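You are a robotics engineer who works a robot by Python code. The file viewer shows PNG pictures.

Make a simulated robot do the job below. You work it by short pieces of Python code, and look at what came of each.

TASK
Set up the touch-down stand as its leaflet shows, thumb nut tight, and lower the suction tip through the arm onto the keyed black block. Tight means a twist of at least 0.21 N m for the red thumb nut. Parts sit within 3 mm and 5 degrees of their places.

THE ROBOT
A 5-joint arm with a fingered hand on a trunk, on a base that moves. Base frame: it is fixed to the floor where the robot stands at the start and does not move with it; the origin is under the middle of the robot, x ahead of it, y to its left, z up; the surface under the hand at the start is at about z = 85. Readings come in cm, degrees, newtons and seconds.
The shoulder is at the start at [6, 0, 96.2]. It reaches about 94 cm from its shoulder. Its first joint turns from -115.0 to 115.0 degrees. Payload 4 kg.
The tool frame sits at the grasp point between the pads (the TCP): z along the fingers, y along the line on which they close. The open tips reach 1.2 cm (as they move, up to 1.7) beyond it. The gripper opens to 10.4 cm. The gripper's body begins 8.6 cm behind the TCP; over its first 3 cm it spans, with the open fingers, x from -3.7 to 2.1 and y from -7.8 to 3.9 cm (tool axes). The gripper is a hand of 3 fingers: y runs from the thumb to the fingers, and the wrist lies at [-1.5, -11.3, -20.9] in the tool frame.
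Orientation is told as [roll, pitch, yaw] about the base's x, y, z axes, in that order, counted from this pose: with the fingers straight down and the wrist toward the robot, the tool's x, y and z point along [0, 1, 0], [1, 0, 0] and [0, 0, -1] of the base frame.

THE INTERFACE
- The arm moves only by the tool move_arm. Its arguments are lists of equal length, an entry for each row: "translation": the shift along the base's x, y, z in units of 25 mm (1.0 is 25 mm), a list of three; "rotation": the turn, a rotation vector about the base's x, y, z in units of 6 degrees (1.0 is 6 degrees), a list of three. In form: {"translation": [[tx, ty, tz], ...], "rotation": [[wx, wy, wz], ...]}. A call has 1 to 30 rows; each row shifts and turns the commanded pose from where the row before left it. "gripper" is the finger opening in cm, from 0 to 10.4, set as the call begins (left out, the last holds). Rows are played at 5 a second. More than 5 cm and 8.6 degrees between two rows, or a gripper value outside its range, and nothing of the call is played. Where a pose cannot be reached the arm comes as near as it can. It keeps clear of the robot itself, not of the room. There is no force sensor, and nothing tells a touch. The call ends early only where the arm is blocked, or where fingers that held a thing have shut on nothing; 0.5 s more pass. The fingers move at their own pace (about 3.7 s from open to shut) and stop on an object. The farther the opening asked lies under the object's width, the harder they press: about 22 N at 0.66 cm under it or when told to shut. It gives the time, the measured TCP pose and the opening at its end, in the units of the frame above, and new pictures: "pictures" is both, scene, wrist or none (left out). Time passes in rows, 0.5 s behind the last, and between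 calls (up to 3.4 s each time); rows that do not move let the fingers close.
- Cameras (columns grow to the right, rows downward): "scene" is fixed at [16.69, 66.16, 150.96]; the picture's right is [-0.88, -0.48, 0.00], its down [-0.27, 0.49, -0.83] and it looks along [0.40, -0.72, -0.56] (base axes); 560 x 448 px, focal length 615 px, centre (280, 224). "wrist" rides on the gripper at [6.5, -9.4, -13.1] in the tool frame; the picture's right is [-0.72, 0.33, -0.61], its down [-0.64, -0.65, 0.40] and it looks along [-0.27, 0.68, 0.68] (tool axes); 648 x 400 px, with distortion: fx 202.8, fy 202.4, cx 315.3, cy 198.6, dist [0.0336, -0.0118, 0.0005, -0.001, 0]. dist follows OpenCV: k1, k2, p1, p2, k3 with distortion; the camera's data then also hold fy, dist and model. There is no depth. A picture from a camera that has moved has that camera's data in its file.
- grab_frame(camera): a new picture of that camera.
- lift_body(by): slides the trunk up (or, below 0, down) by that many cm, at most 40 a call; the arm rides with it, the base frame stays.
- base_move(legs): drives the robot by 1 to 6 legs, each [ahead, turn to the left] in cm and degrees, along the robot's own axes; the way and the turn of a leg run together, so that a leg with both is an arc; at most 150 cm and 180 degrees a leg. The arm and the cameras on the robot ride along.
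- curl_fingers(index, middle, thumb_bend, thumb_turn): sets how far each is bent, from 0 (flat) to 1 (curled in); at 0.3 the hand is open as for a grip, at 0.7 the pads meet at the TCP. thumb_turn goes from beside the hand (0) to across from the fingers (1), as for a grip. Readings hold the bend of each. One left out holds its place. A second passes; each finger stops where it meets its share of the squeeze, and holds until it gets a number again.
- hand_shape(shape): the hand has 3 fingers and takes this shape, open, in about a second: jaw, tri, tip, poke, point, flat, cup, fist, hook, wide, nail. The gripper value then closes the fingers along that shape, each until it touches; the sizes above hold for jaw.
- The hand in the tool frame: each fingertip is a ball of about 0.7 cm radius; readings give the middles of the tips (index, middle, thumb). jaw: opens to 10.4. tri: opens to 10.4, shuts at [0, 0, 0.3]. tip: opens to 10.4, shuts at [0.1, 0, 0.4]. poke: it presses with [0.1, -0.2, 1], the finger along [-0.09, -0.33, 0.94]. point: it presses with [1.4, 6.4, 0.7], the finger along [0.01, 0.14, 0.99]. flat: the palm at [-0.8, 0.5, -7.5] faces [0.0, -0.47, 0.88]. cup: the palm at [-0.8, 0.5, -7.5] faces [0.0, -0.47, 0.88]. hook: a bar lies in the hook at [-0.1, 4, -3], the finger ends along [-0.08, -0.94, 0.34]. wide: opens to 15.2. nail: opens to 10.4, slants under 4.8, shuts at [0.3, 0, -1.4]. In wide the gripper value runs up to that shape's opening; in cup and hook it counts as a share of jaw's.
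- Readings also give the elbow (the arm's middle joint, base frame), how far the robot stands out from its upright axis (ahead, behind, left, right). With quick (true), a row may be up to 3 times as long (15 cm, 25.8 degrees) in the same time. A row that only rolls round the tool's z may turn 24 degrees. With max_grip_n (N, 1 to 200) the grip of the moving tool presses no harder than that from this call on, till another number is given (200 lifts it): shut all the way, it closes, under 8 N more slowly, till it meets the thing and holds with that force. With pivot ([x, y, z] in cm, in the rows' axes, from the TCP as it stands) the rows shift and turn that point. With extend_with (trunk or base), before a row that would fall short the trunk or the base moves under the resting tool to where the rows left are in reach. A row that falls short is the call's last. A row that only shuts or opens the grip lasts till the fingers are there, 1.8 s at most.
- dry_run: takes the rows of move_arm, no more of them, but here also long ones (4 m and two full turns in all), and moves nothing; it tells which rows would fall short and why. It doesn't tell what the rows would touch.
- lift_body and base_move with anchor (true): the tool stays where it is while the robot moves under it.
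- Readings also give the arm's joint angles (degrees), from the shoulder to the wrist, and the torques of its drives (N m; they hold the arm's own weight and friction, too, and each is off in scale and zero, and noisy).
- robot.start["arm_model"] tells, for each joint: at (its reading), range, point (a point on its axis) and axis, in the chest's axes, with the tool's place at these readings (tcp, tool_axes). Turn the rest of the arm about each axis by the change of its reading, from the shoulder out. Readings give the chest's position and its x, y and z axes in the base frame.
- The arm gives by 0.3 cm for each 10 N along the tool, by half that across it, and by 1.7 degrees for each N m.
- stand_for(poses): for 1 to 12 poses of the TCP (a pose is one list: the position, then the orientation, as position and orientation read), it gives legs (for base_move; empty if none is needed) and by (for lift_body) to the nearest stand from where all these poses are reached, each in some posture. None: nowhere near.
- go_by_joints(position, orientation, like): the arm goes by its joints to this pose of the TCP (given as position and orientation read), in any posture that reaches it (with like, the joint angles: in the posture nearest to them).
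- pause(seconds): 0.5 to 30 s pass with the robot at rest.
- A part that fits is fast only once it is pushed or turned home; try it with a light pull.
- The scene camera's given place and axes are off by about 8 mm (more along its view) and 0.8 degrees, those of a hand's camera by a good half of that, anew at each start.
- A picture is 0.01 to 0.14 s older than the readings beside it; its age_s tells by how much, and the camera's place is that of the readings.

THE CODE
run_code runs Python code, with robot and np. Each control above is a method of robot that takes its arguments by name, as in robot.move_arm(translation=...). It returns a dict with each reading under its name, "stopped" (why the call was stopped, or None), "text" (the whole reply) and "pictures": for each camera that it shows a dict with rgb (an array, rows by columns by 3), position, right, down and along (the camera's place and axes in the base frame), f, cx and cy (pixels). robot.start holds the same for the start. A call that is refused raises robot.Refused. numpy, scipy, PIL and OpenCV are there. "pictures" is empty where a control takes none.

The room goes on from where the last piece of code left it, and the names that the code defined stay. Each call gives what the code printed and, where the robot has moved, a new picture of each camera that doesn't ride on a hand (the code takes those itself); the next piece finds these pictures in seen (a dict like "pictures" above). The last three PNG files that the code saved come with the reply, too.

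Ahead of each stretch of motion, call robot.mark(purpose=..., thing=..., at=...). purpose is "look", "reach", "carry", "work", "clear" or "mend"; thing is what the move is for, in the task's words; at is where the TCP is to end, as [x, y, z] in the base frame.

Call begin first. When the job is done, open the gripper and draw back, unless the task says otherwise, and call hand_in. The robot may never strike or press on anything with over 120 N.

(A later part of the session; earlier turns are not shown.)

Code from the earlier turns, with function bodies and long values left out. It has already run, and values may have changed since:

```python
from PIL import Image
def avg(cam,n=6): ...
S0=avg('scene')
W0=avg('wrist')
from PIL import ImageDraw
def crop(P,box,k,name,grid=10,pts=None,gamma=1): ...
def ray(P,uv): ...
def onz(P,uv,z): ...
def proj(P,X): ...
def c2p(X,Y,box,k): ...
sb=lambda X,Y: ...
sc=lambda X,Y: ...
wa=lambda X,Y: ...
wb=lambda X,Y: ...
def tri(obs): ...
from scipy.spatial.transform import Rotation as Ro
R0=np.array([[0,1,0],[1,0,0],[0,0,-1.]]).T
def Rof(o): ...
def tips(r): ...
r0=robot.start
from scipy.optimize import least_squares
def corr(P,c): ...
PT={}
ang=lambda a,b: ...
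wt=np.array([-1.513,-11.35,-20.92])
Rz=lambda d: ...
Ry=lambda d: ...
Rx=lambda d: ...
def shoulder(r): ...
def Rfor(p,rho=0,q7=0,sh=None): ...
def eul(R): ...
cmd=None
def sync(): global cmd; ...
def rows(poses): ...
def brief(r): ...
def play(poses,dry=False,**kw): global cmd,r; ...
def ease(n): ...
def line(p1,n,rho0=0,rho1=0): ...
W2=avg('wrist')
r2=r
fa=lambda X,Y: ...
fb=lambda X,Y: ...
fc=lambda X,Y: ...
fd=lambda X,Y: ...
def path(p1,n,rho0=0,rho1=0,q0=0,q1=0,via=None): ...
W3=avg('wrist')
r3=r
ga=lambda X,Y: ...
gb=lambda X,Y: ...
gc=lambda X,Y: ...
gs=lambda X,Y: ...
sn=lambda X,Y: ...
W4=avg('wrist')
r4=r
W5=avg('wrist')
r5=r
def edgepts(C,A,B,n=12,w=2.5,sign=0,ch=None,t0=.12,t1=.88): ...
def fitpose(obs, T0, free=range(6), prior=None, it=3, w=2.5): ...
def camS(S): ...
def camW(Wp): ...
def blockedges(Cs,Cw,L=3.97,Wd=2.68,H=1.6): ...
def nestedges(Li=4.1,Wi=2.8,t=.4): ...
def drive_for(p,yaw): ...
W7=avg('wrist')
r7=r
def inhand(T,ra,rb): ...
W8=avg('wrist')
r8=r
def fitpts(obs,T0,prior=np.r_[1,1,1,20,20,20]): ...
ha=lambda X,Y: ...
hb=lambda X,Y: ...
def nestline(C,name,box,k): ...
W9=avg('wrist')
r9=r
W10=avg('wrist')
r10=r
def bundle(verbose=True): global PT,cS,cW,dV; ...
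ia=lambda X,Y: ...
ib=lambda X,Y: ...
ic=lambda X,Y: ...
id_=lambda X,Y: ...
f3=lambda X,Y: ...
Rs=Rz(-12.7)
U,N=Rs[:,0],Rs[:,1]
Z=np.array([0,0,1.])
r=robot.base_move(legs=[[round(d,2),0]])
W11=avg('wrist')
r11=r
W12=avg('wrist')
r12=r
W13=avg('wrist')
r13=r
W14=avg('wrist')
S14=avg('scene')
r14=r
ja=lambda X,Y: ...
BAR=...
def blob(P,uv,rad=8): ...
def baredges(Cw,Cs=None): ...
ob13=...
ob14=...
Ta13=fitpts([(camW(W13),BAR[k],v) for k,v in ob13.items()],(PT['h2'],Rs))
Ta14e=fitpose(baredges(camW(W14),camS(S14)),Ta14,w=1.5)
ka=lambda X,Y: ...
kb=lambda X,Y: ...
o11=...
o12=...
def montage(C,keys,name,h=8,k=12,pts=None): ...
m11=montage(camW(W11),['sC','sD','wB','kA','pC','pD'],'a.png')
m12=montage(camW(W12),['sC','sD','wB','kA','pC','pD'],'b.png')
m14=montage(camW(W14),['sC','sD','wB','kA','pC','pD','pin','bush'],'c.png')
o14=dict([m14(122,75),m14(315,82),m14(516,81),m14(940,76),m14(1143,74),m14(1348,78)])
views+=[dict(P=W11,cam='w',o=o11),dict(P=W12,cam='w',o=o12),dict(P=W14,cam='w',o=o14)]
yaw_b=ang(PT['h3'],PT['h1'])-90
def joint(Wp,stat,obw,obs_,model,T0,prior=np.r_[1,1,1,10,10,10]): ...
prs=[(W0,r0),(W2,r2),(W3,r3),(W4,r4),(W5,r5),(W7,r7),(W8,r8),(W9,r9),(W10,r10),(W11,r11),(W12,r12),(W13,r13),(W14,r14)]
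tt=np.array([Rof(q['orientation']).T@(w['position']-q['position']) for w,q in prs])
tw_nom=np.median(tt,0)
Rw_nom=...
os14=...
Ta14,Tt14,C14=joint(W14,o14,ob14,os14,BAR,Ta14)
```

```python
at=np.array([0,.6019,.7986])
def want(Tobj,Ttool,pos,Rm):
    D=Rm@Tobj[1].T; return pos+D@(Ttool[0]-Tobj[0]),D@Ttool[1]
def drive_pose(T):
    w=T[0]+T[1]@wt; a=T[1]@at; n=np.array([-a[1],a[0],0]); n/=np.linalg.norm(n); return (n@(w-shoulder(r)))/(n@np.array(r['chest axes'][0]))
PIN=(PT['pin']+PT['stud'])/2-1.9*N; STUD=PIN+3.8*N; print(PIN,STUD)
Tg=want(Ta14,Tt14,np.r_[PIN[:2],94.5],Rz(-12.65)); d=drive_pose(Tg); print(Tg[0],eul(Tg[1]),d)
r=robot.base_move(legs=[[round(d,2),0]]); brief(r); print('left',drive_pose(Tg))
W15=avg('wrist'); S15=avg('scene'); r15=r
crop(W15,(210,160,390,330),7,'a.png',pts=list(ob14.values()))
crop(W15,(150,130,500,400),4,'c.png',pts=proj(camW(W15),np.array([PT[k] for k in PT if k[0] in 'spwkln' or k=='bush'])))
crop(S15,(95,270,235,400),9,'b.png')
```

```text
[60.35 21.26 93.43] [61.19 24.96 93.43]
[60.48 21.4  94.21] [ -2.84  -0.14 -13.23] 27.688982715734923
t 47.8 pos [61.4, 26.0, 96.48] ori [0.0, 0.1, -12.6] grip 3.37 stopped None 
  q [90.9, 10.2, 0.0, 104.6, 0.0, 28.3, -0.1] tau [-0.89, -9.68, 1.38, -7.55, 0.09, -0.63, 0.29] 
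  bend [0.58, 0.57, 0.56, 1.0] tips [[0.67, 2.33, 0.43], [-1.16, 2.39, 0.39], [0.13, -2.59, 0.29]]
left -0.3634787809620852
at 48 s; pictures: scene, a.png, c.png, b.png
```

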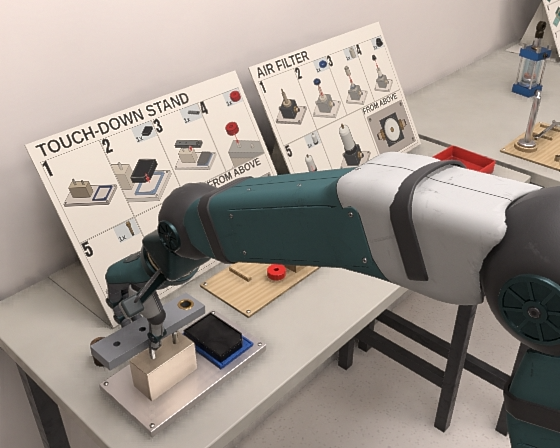

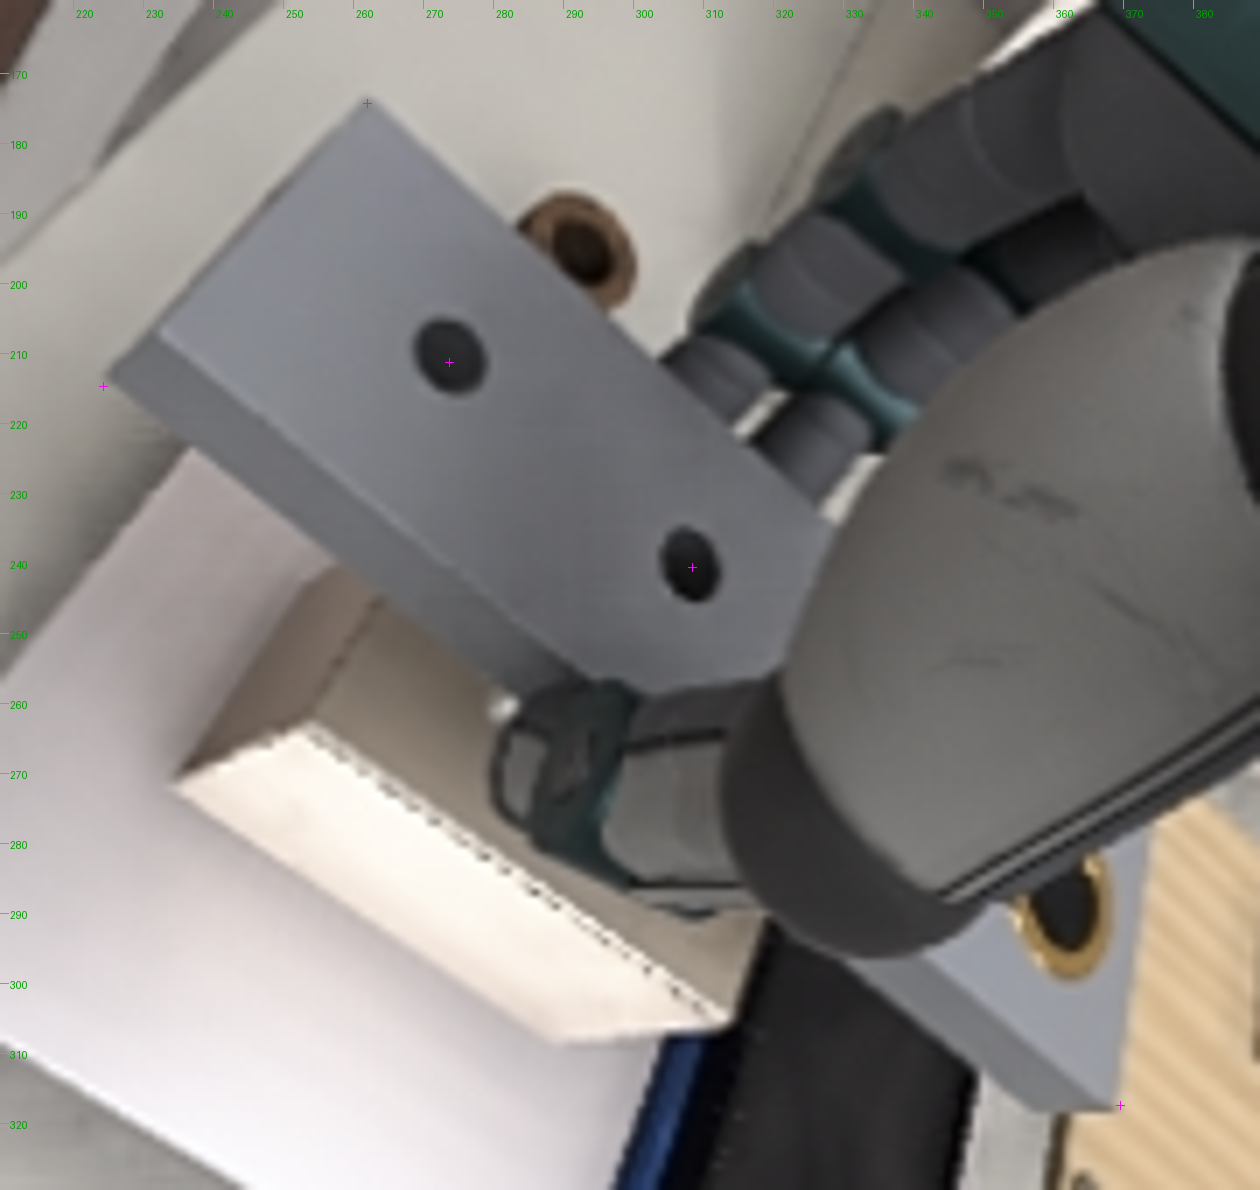

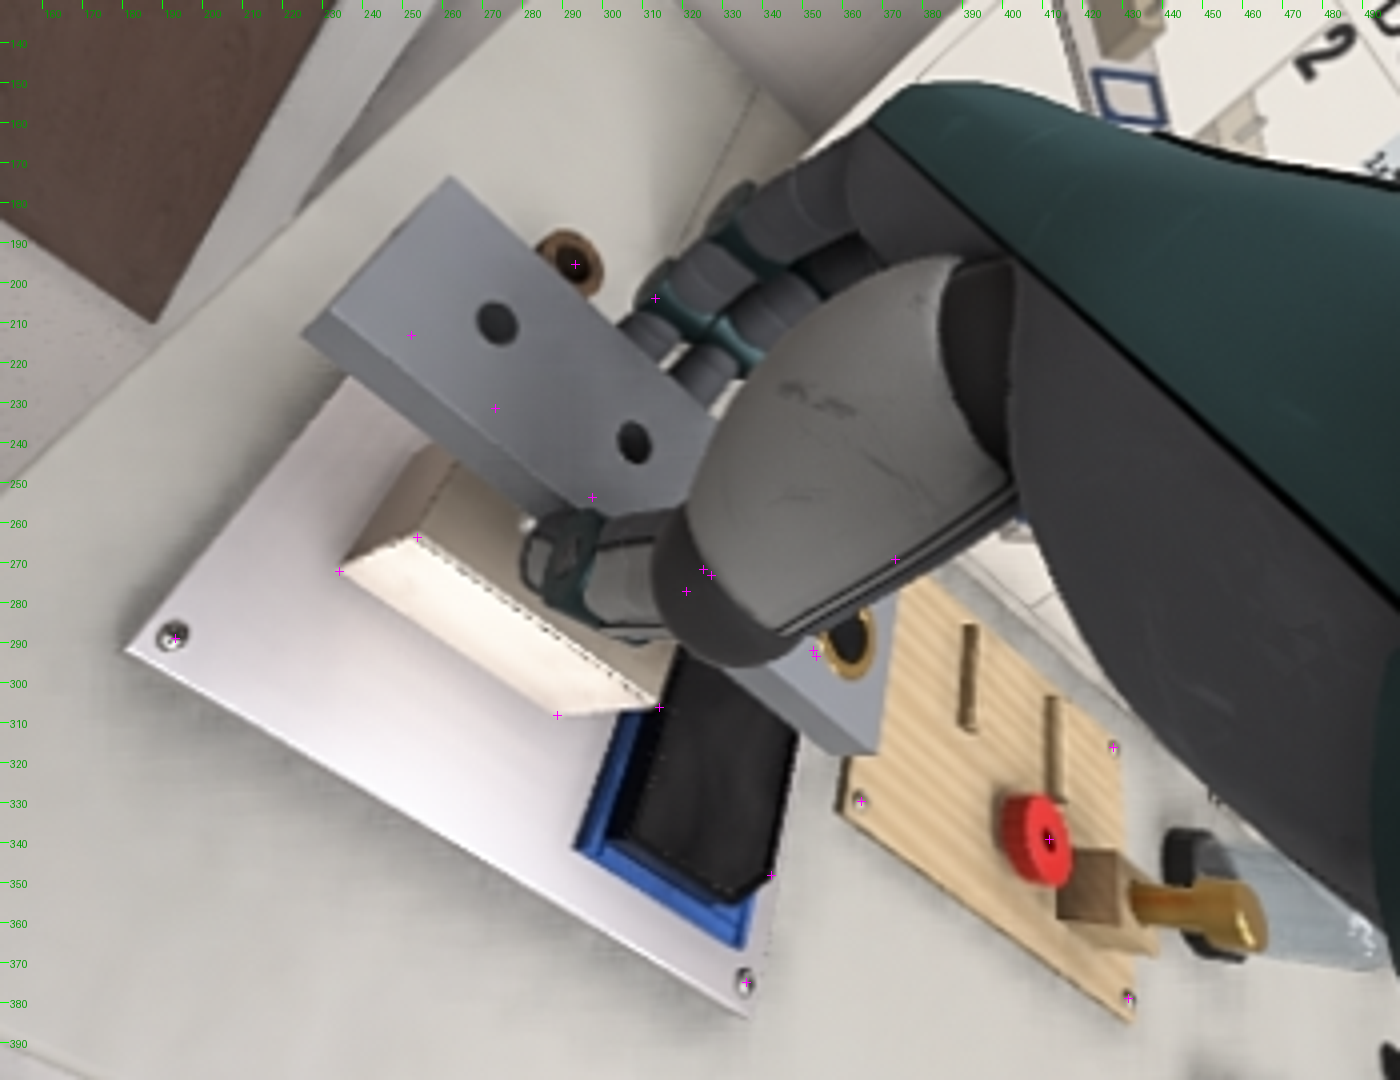

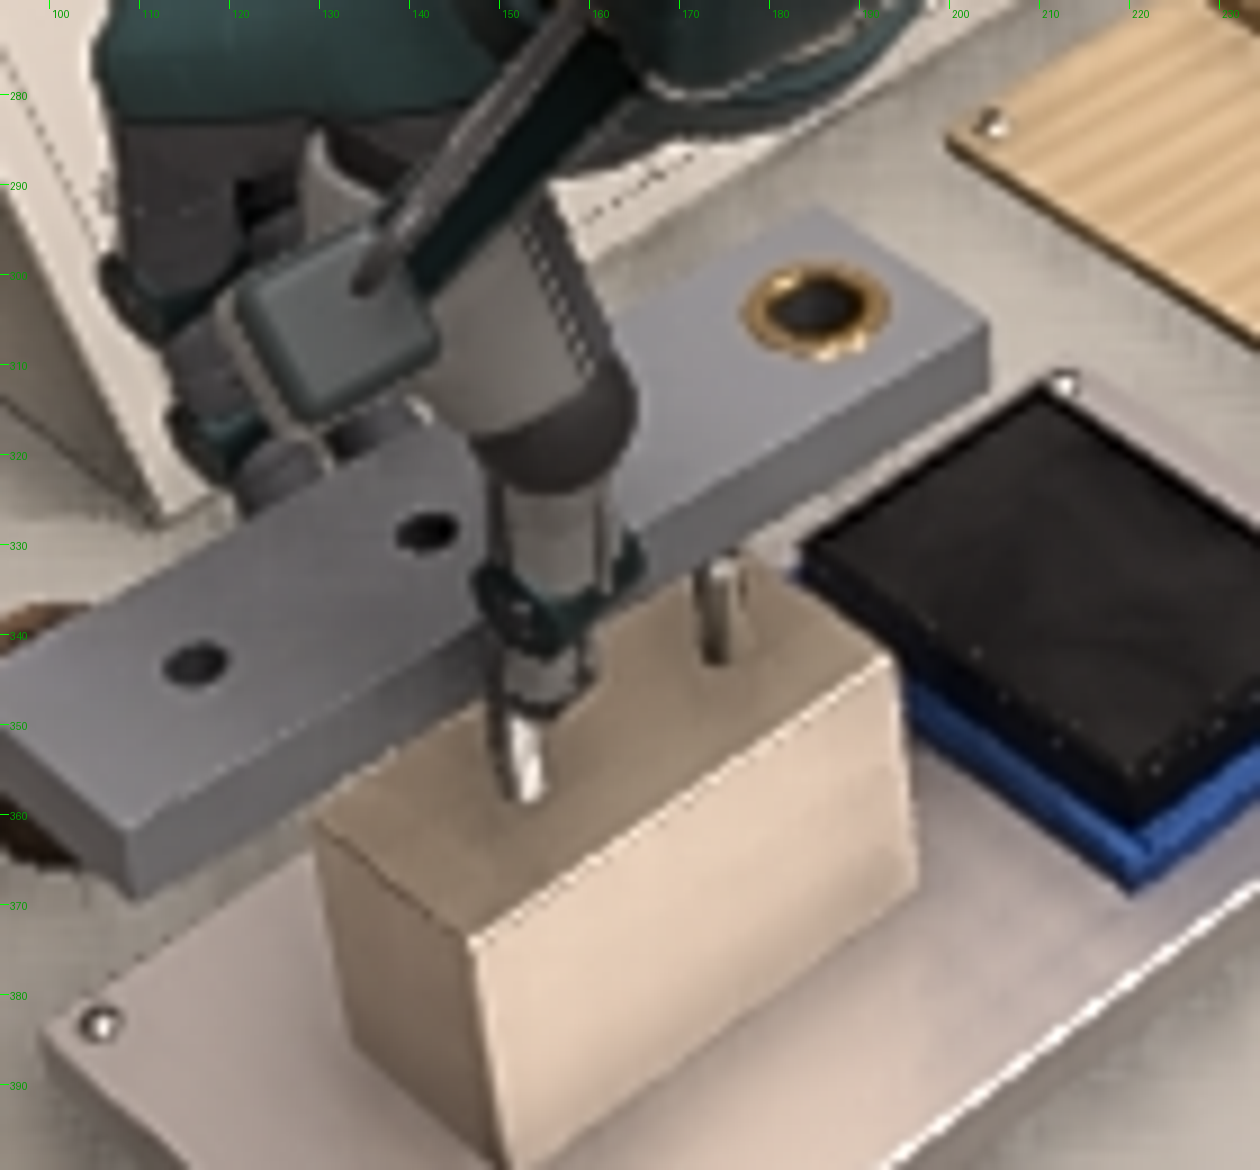

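```python
la=lambda X,Y:c2p(X,Y,(150,130),4); lb=lambda X,Y:c2p(X,Y,(95,270),9)
st={'sB':la(173,636),'pB0':ja(172,783),'pC':ja(738,1022),'pC0':ja(560,1046),'sC':la(744,982),'wB':la(860,800),'bush':ja(580,252),'nut':la(1048,839),'wC':la(1128,999)}
ob={'h1':blob(W15,ja(450,356)),'h2':blob(W15,ja(690,565)),'aL':ja(157,327),'aLf':ja(367,93),'aL0':ja(105,374),'aR':ja(1118,1110)}
os_={'h1':lb(196,664),'h2':lb(427,531),'h3':lb(816,309),'aL':lb(127,834),'aL0':lb(135,902),'aR':lb(990,323),'aRf':lb(816,200)}
Ta15,Tt15,C15=joint(W15,st,ob,os_,BAR,inhand(Ta14,r14,r15)); print(Ta15[0],eul(Ta15[1]@R0),'tool',Tt15[0],eul(Tt15[1]))
def best(Tobj,Ttool,pos,Rm,anchor=np.zeros(3),wts=(1,1,1)):
    Rrel=Ttool[1].T@Tobj[1]; prel=Ttool[1].T@(Tobj[0]+Tobj[1]@anchor-Ttool[0])
    def f(x):
        p=pos.copy()
        for i in range(4): Rt=Rfor(p,*x); p=pos-Rt@prel
        return p,Rt,np.degrees(Ro.from_matrix(Rt@Rrel@Rm.T).as_rotvec())
    s=least_squares(lambda x:f(x)[2]*wts,[0,0]); p,Rt,e=f(s.x); print('rho,q7',s.x,'left over',e); return p,s.x
mid=(PIN+STUD)/2
p,x=best(Ta15,Tt15,np.r_[mid[:2],95.6],Rz(-12.65),np.array([0.01,1.9,0]),(1,1,2))
cmd=Tt15
P=path(p,7,0,x[0],0,x[1],via=[p+[0,0,1.2]]); play(P,dry=True); play(P); xq=x
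W16=avg('wrist'); S16=avg('scene'); r16=r
def showbar(Wp,Sp,T):
    B=np.array([BAR[k] for k in BAR if k!='aR0'])@T[1].T+T[0]; X=np.array([PT[k] for k in('sA','sB','sC','pB','pB0','pC','pC0','bush','wB','stud','pin')])
    crop(Wp,(150,130,390,350),6,'a.png',pts=proj(camW(Wp),np.r_[B,X]))
    crop(Sp,(105,275,235,400),10,'b.png',pts=proj(camS(Sp),B))
showbar(W16,S16,inhand(Ta15,r15,r16))
```

```text
res px [ 0.1  0.1 -0.2  0.5 -1.2  0.3 -1.1 -1.   0.2 -0.2  0.1  0.2  0.7 -0.2 -0.   0.  -0.1 -0.2  0.2 -0.4  0.4 -0.3 -0.3  0.3  0.4  0.1 -0.  -0.  -0.
  0.1  0.1  0.2  0.1  0.3 -0.1  0.  -0.2 -0.2  0.1  0.2 -0.1 -0.2 -0.1  0.5] cam [ 0.07  0.06 -0.03  0.05 -0.02  0.01]
[61.24 25.91 96.86] [  2.94   0.35 -12.65] tool [61.37 26.03 96.51] [ -0.05   0.13 -12.66]
rho,q7 [-0.32 -5.76] left over [-0.47  0.15 -0.09]
7 rows 1.3652484314259952 0.8210836396100154 every row is in reach
fingertips at the last pose, as now bent (base frame): [[62.9, 21.4, 94.9], [62.6, 19.7, 95.0], [58.0, 22.0, 95.0]]
t 49.6 pos [60.61, 21.32, 95.32] ori [-3.4, -0.2, -12.8] grip 3.37 stopped None 
  q [95.4, 11.2, 0.0, 105.6, 0.0, 25.9, -5.6] tau [-1.3, -9.66, 1.12, -7.37, 0.13, -0.67, 0.28] 
  bend [0.58, 0.57, 0.55, 1.0] tips [[0.67, 2.33, 0.43], [-1.16, 2.39, 0.39], [0.13, -2.59, 0.29]]
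  err [ 0.15 -0.04  0.06] [ 0.09 -0.02 -0.07]
at 50 s; pictures: scene, a.png, b.png
```

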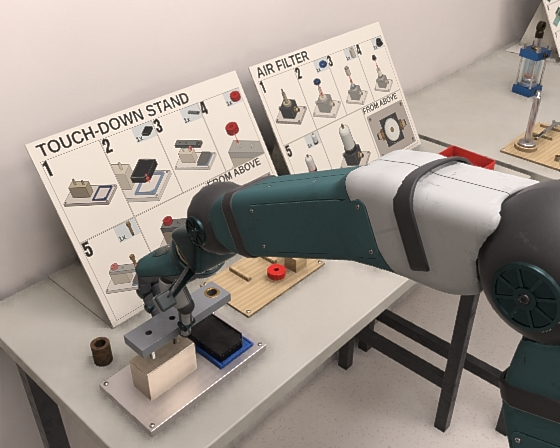

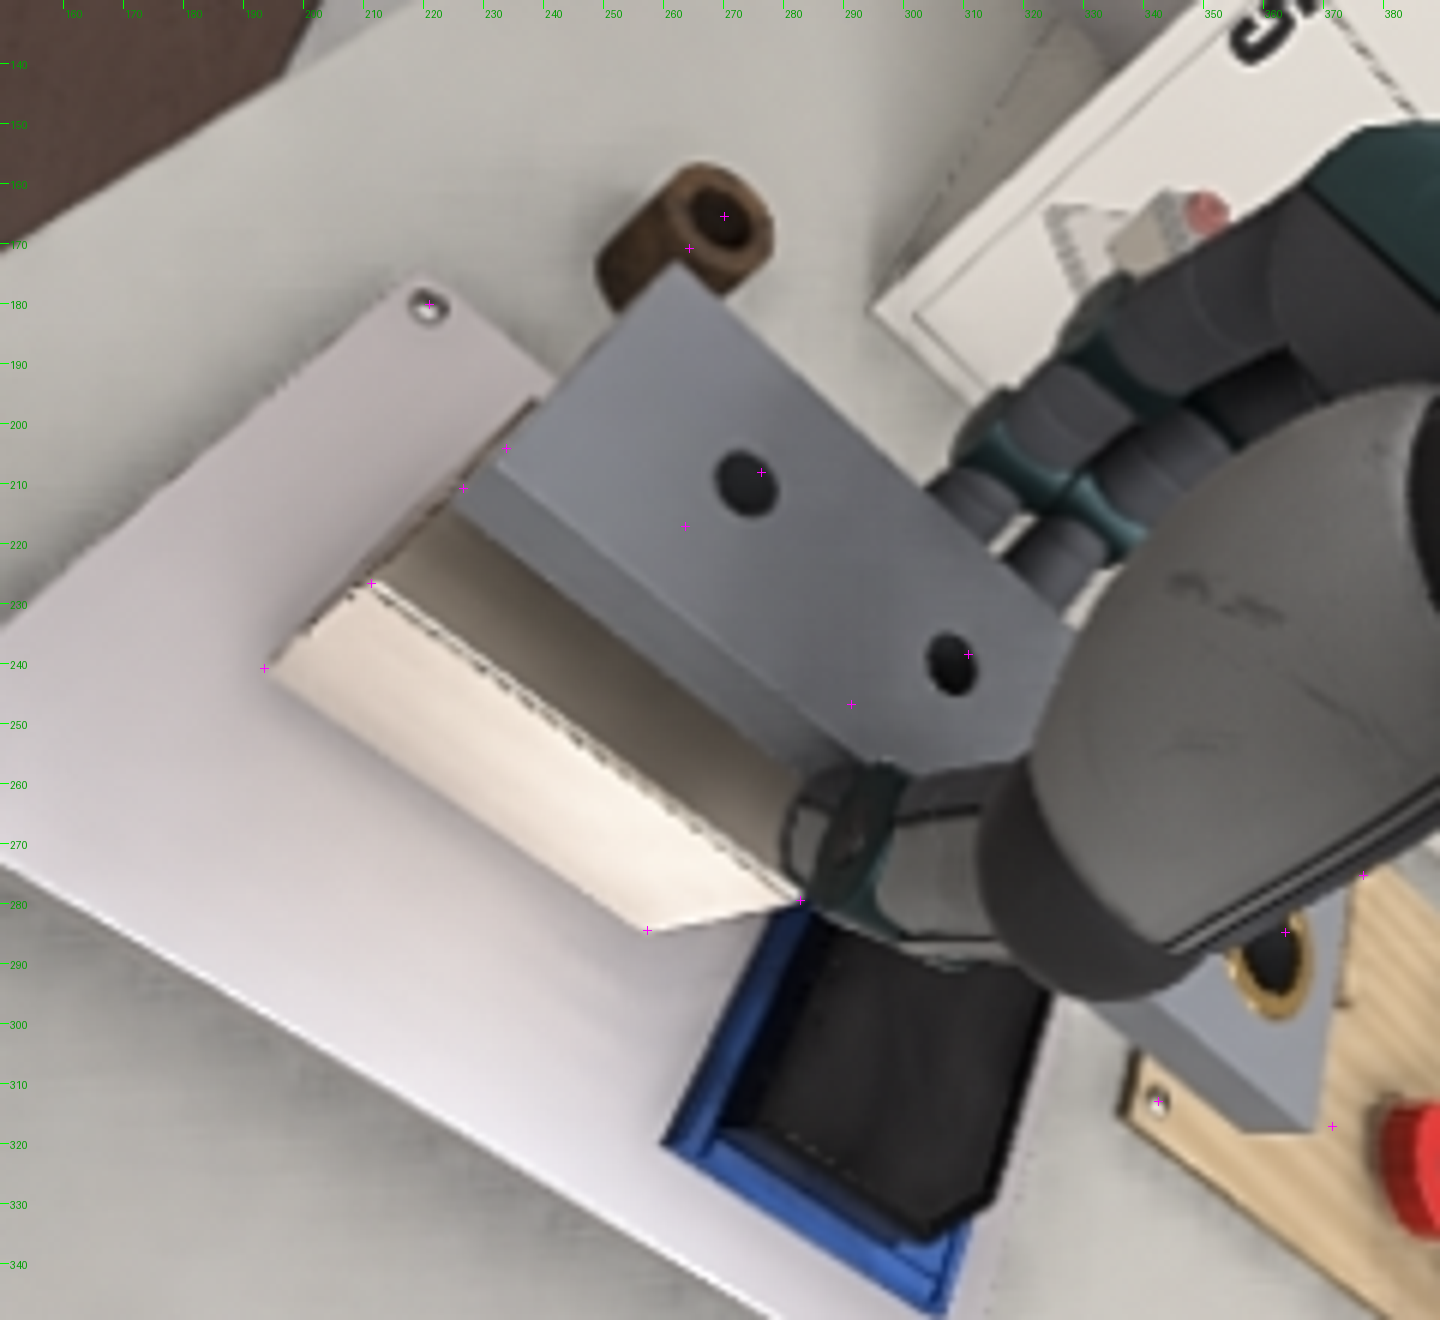

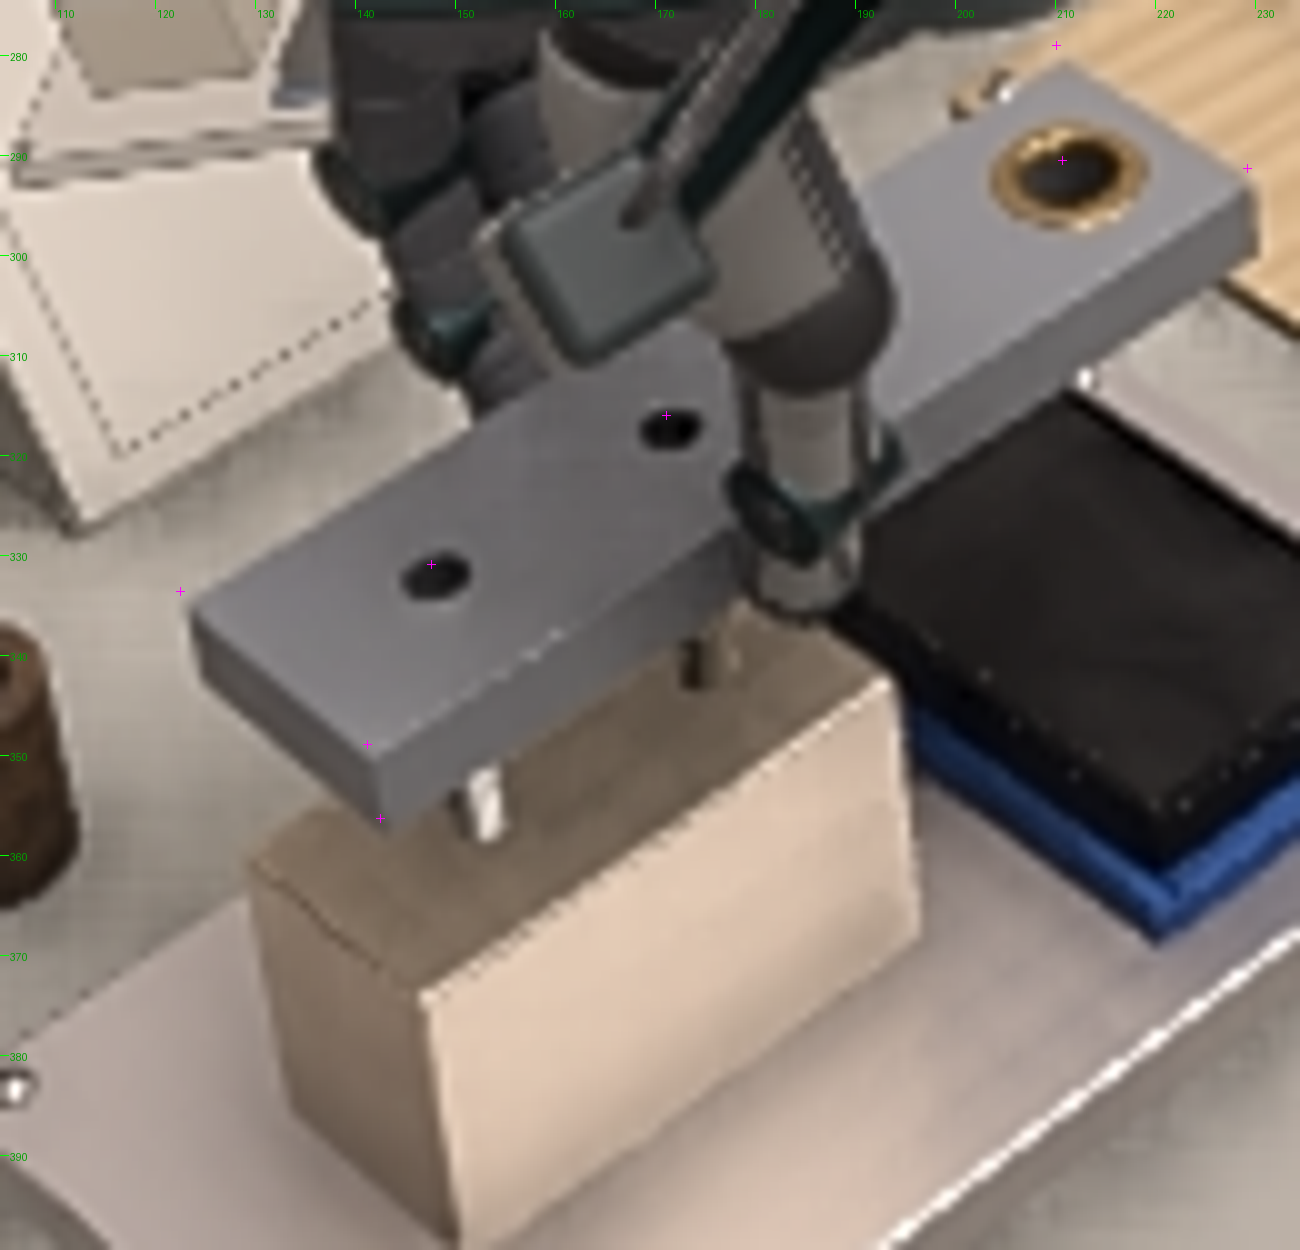

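```python
ma=lambda X,Y:c2p(X,Y,(150,130),6); mb=lambda X,Y:c2p(X,Y,(105,275),10)
st={'sA':ma(428,307),'pB0':ma(265,668),'pC0':ma(648,934),'pB':ma(368,581),'bush':ma(721,218),'wB':ma(1157,1102),'lfB':ma(868,307)}
ob={'h1':blob(W16,ma(746,483)),'h2':blob(W16,ma(952,664)),'aL':ma(495,460),'aLf':ma(676,258),'aL0':ma(450,500),'aR':ma(1316,1132)}
os_={'h1':blob(S16,mb(436,575),5.5),'h2':blob(S16,mb(671,429),5),'h3':mb(1069,175),'aL':mb(373,760),'aL0':mb(382,829),'aLf':mb(186,607),'aR':mb(1254,186),'aRf':mb(1064,60)}
Ta16,Tt16,C16=joint(W16,st,ob,os_,BAR,inhand(Ta15,r15,r16)); print(Ta16[0],eul(Ta16[1]@R0),'tool',Tt16[0],eul(Tt16[1]),'cmd',cmd[0])
def holes(T):
    for k,t in(('h1',STUD),('h2',PIN)): print(k,((T[0]+T[1]@BAR[k])-t)@Rs,'bottom',((T[0]+T[1]@(BAR[k]-[0,0,1.4]))-t)@Rs)
holes(Ta16)
print((PT['pA']+PT['pB'])/2@Rs-PIN@Rs,(PT['pC']+PT['pD'])/2@Rs-PIN@Rs,(PT['sA']+PT['sB'])/2@Rs-PIN@Rs,(PT['sC']+PT['sD'])/2@Rs-PIN@Rs)
def circ(c,rad,n=24): a=np.arange(n)*2*np.pi/n; return np.array(c)+rad*np.c_[np.cos(a),np.sin(a),0*a]
X=np.concatenate([circ(np.r_[c[:2],z],rad,12) for c,z,rad in[(STUD,93.8,.3),(STUD,93.65,.4),(STUD,91.05,.4),(PIN,93.06,.25),(PIN,92.85,.4),(PIN,91.05,.4)]])
crop(W7,(180,70,280,180),11,'a.png',pts=proj(views[5]['C'],X)); crop(S0,(140,322,185,365),22,'b.png',pts=proj(views[0]['C'],X))
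crop(W12,(255,195,325,255),14,'c.png',pts=proj(views[8]['C'],np.r_[circ(PT['h1'],.45,12),circ(PT['h2'],.45,12)]))
```

```text
res px [-0.  -0.2 -0.4  0.2 -0.4 -0.5  0.2  0.6  0.2 -0.   0.  -0.1  0.1  0.1  0.1 -0.4  0.2 -0.3 -0.3  0.1  0.2  0.4  0.  -0.1 -0.1  0.2 -0.   0.1  0.1
  0.  -0.1  0.1  0.  -0.2  0.4  0.3  0.  -0.1 -0.1 -0.2 -0.1  0.2] cam [ 0.04 -0.01 -0.03  0.02  0.01  0.02]
[60.37 21.27 95.49] [ -0.29   0.27 -12.93] tool [60.49 21.37 95.18] [ -3.35  -0.12 -12.75] cmd [60.46 21.36 95.26]
h1 [0.05 0.02 2.04] bottom [0.05 0.02 0.64]
h2 [0.02 0.01 2.06] bottom [0.01 0.01 0.66]
[-0.01  6.18 -2.38] [-0.   -1.64 -2.38] [-0.01  8.58 -7.29] [ -0.01 -10.96  -7.29]
at 50 s; pictures: a.png, b.png, c.png
```

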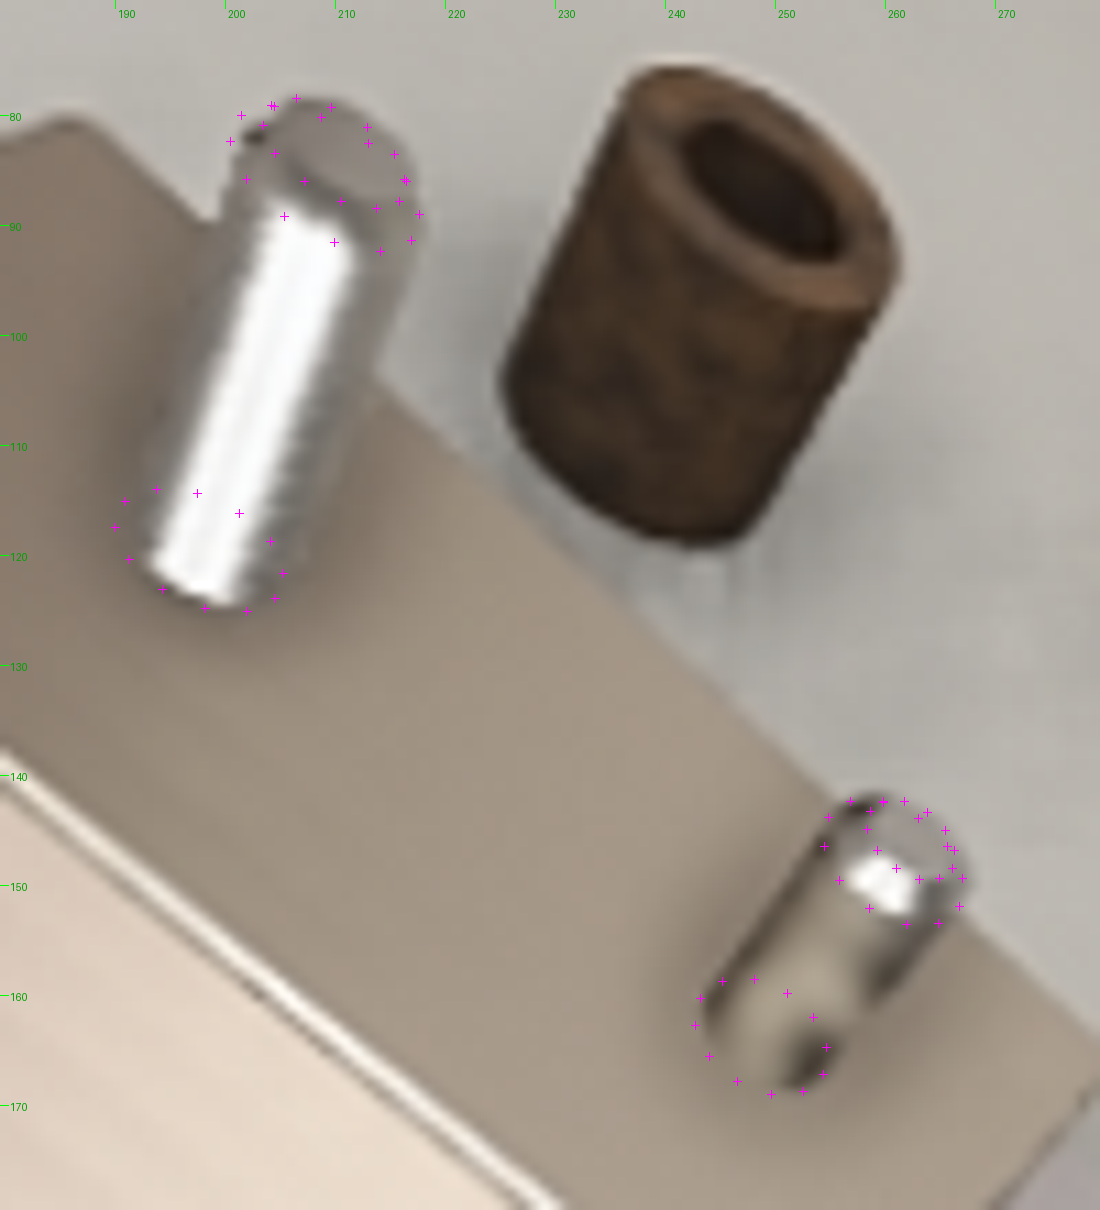

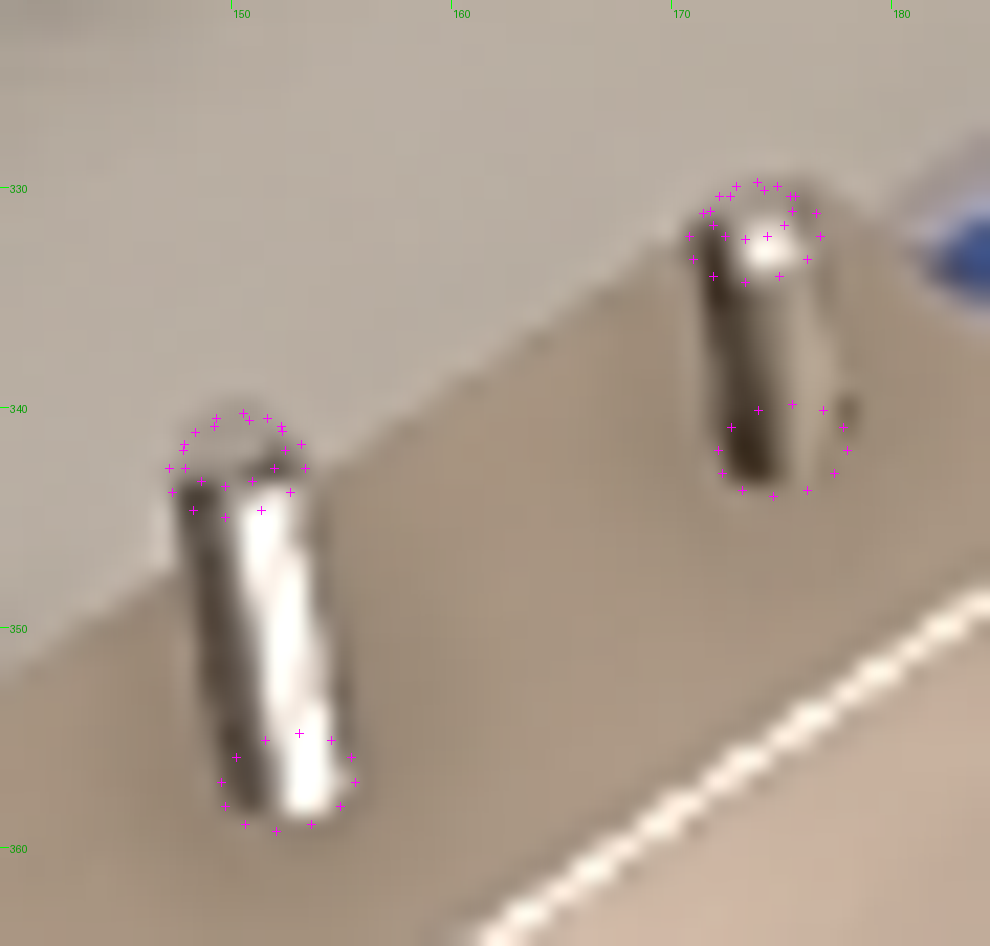

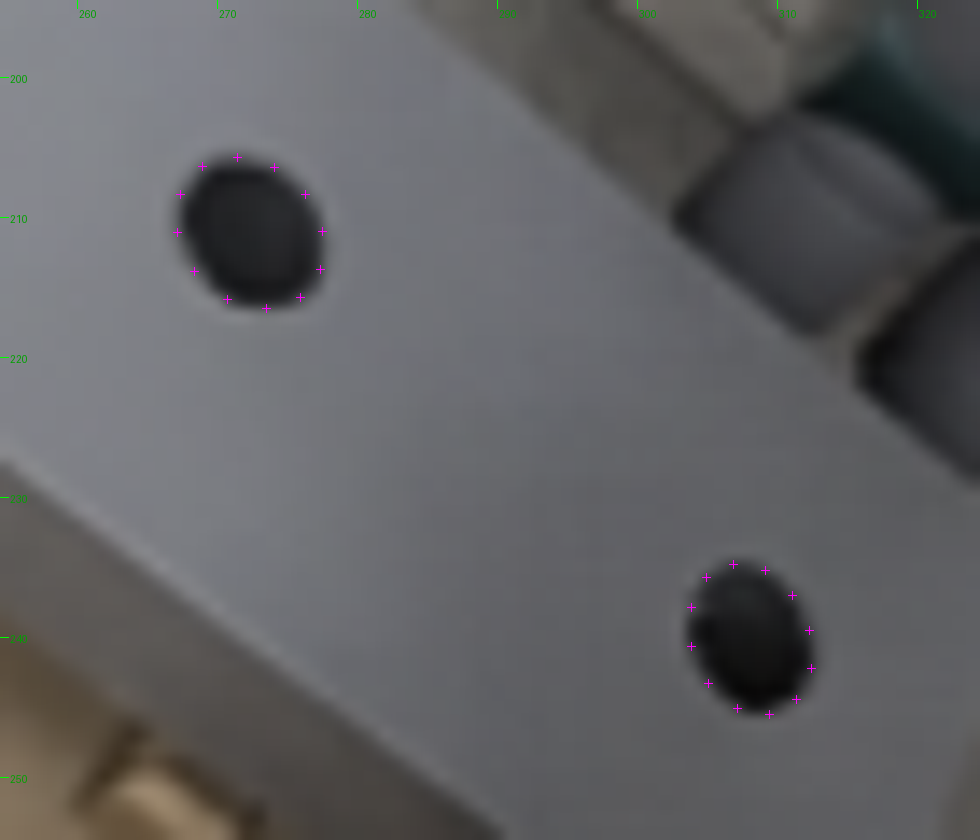

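```python
def down(dp,n,**kw): play(path(cmd[0]+dp,n,xq[0],xq[0],xq[1],xq[1]),**kw)
down(-.04*U-.03*N-.7*Z,4)
W17=avg('wrist',3); S17=avg('scene',3); r17=r
print([blob(W17,ob[k])-ob[k] for k in('h1','h2')])
crop(W17,(150,130,390,350),6,'a.png',pts=list(ob.values()))
```

```text
t 50.7 pos [60.28, 21.26, 94.6] ori [-3.6, -0.3, -12.9] grip 3.31 stopped None 
  q [95.5, 11.4, 0.0, 106.3, 0.0, 24.9, -5.7] tau [-0.8, -10.1, 1.38, -7.23, 0.16, -0.71, 0.32] 
  bend [0.58, 0.57, 0.56, 1.0] tips [[0.67, 2.33, 0.43], [-1.16, 2.39, 0.39], [0.13, -2.59, 0.29]]
  err [-0.14 -0.08  0.04] [-0.11 -0.12 -0.18]
[array([-0.03, -0.04]), array([-0.08, -0.06])]
at 51 s; pictures: scene, a.png
```

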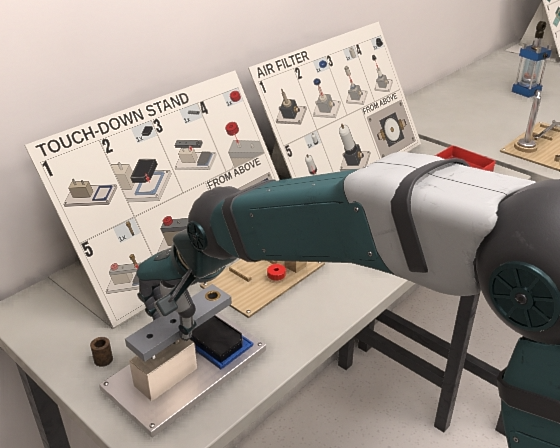

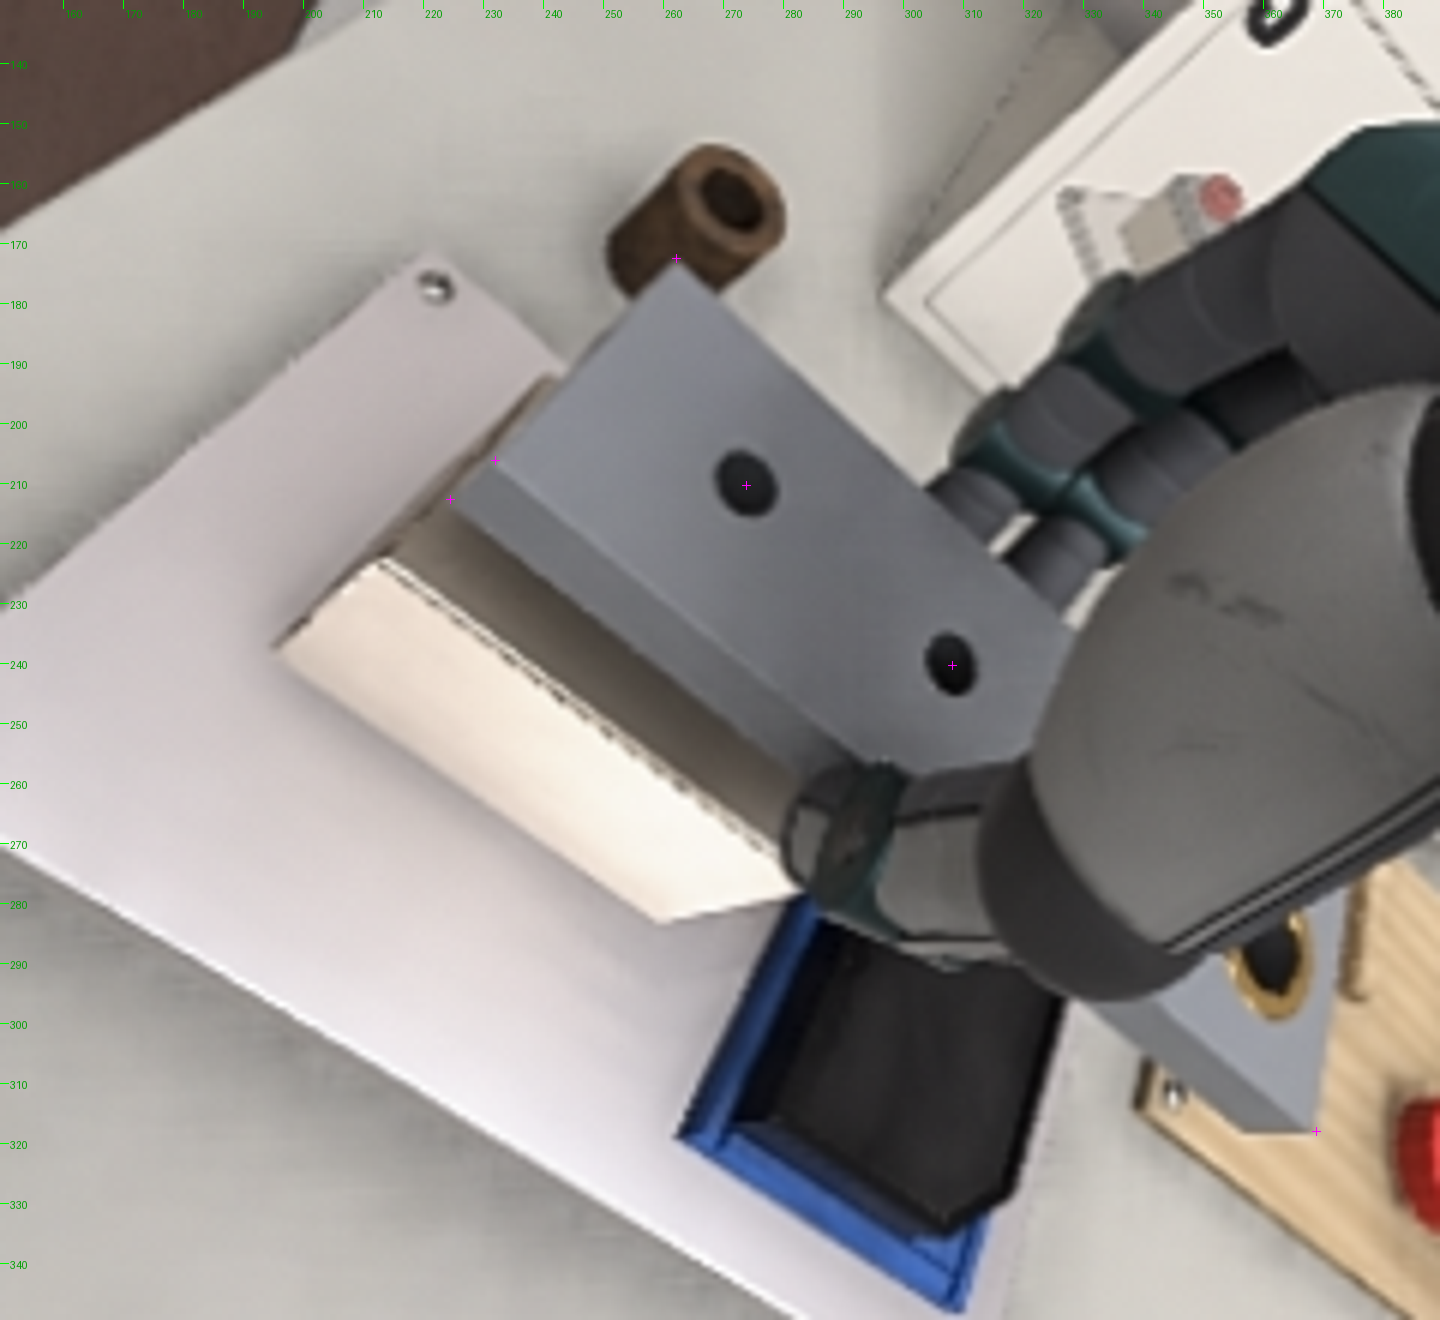

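```python
down(-1.0*Z,4)
Wx=avg('wrist',2); dv=[blob(Wx,ob[k])-ob[k] for k in('h1','h2')]; print(dv)
if r['joint torques'][1]<-8 and r['position'][2]-cmd[0][2]<.25:
    down(-1.45*Z,5)
W18=avg('wrist'); S18=avg('scene'); r18=r
crop(W18,(150,130,390,350),6,'a.png',pts=list(ob.values()))
crop(S18,(105,285,245,400),10,'b.png',pts=proj(camS(S18),np.array([BAR[k] for k in BAR if k!='aR0'])@Rs.T+np.r_[PIN[:2],92.45]))
```

```text
t 52.0 pos [60.44, 21.33, 93.5] ori [-3.4, -0.3, -12.8] grip 3.21 stopped None 
  q [95.5, 12.1, 0.0, 107.3, 0.0, 23.2, -5.6] tau [-0.7, -10.37, 1.14, -7.34, 0.12, -0.53, 0.24] 
  bend [0.57, 0.57, 0.57, 1.0] tips [[0.67, 2.33, 0.43], [-1.16, 2.39, 0.39], [-0.04, -2.55, 0.33]]
  err [ 0.02 -0.01 -0.06] [ 0.09 -0.12 -0.08]
[array([-1.94, -1.29]), array([-0.26,  0.21])]
t 53.5 pos [60.5, 21.28, 92.15] ori [-3.4, -0.3, -12.8] grip 3.26 stopped None 
  q [95.5, 13.2, 0.0, 108.2, 0.0, 21.2, -5.6] tau [-1.2, -8.03, 1.04, -6.39, 0.14, -0.42, 0.25] 
  bend [0.57, 0.57, 0.57, 1.0] tips [[0.67, 2.33, 0.43], [-1.16, 2.39, 0.39], [-0.04, -2.55, 0.33]]
  err [ 0.08 -0.06  0.04] [ 0.09 -0.12 -0.08]
at 53 s; pictures: scene, a.png, b.png
```

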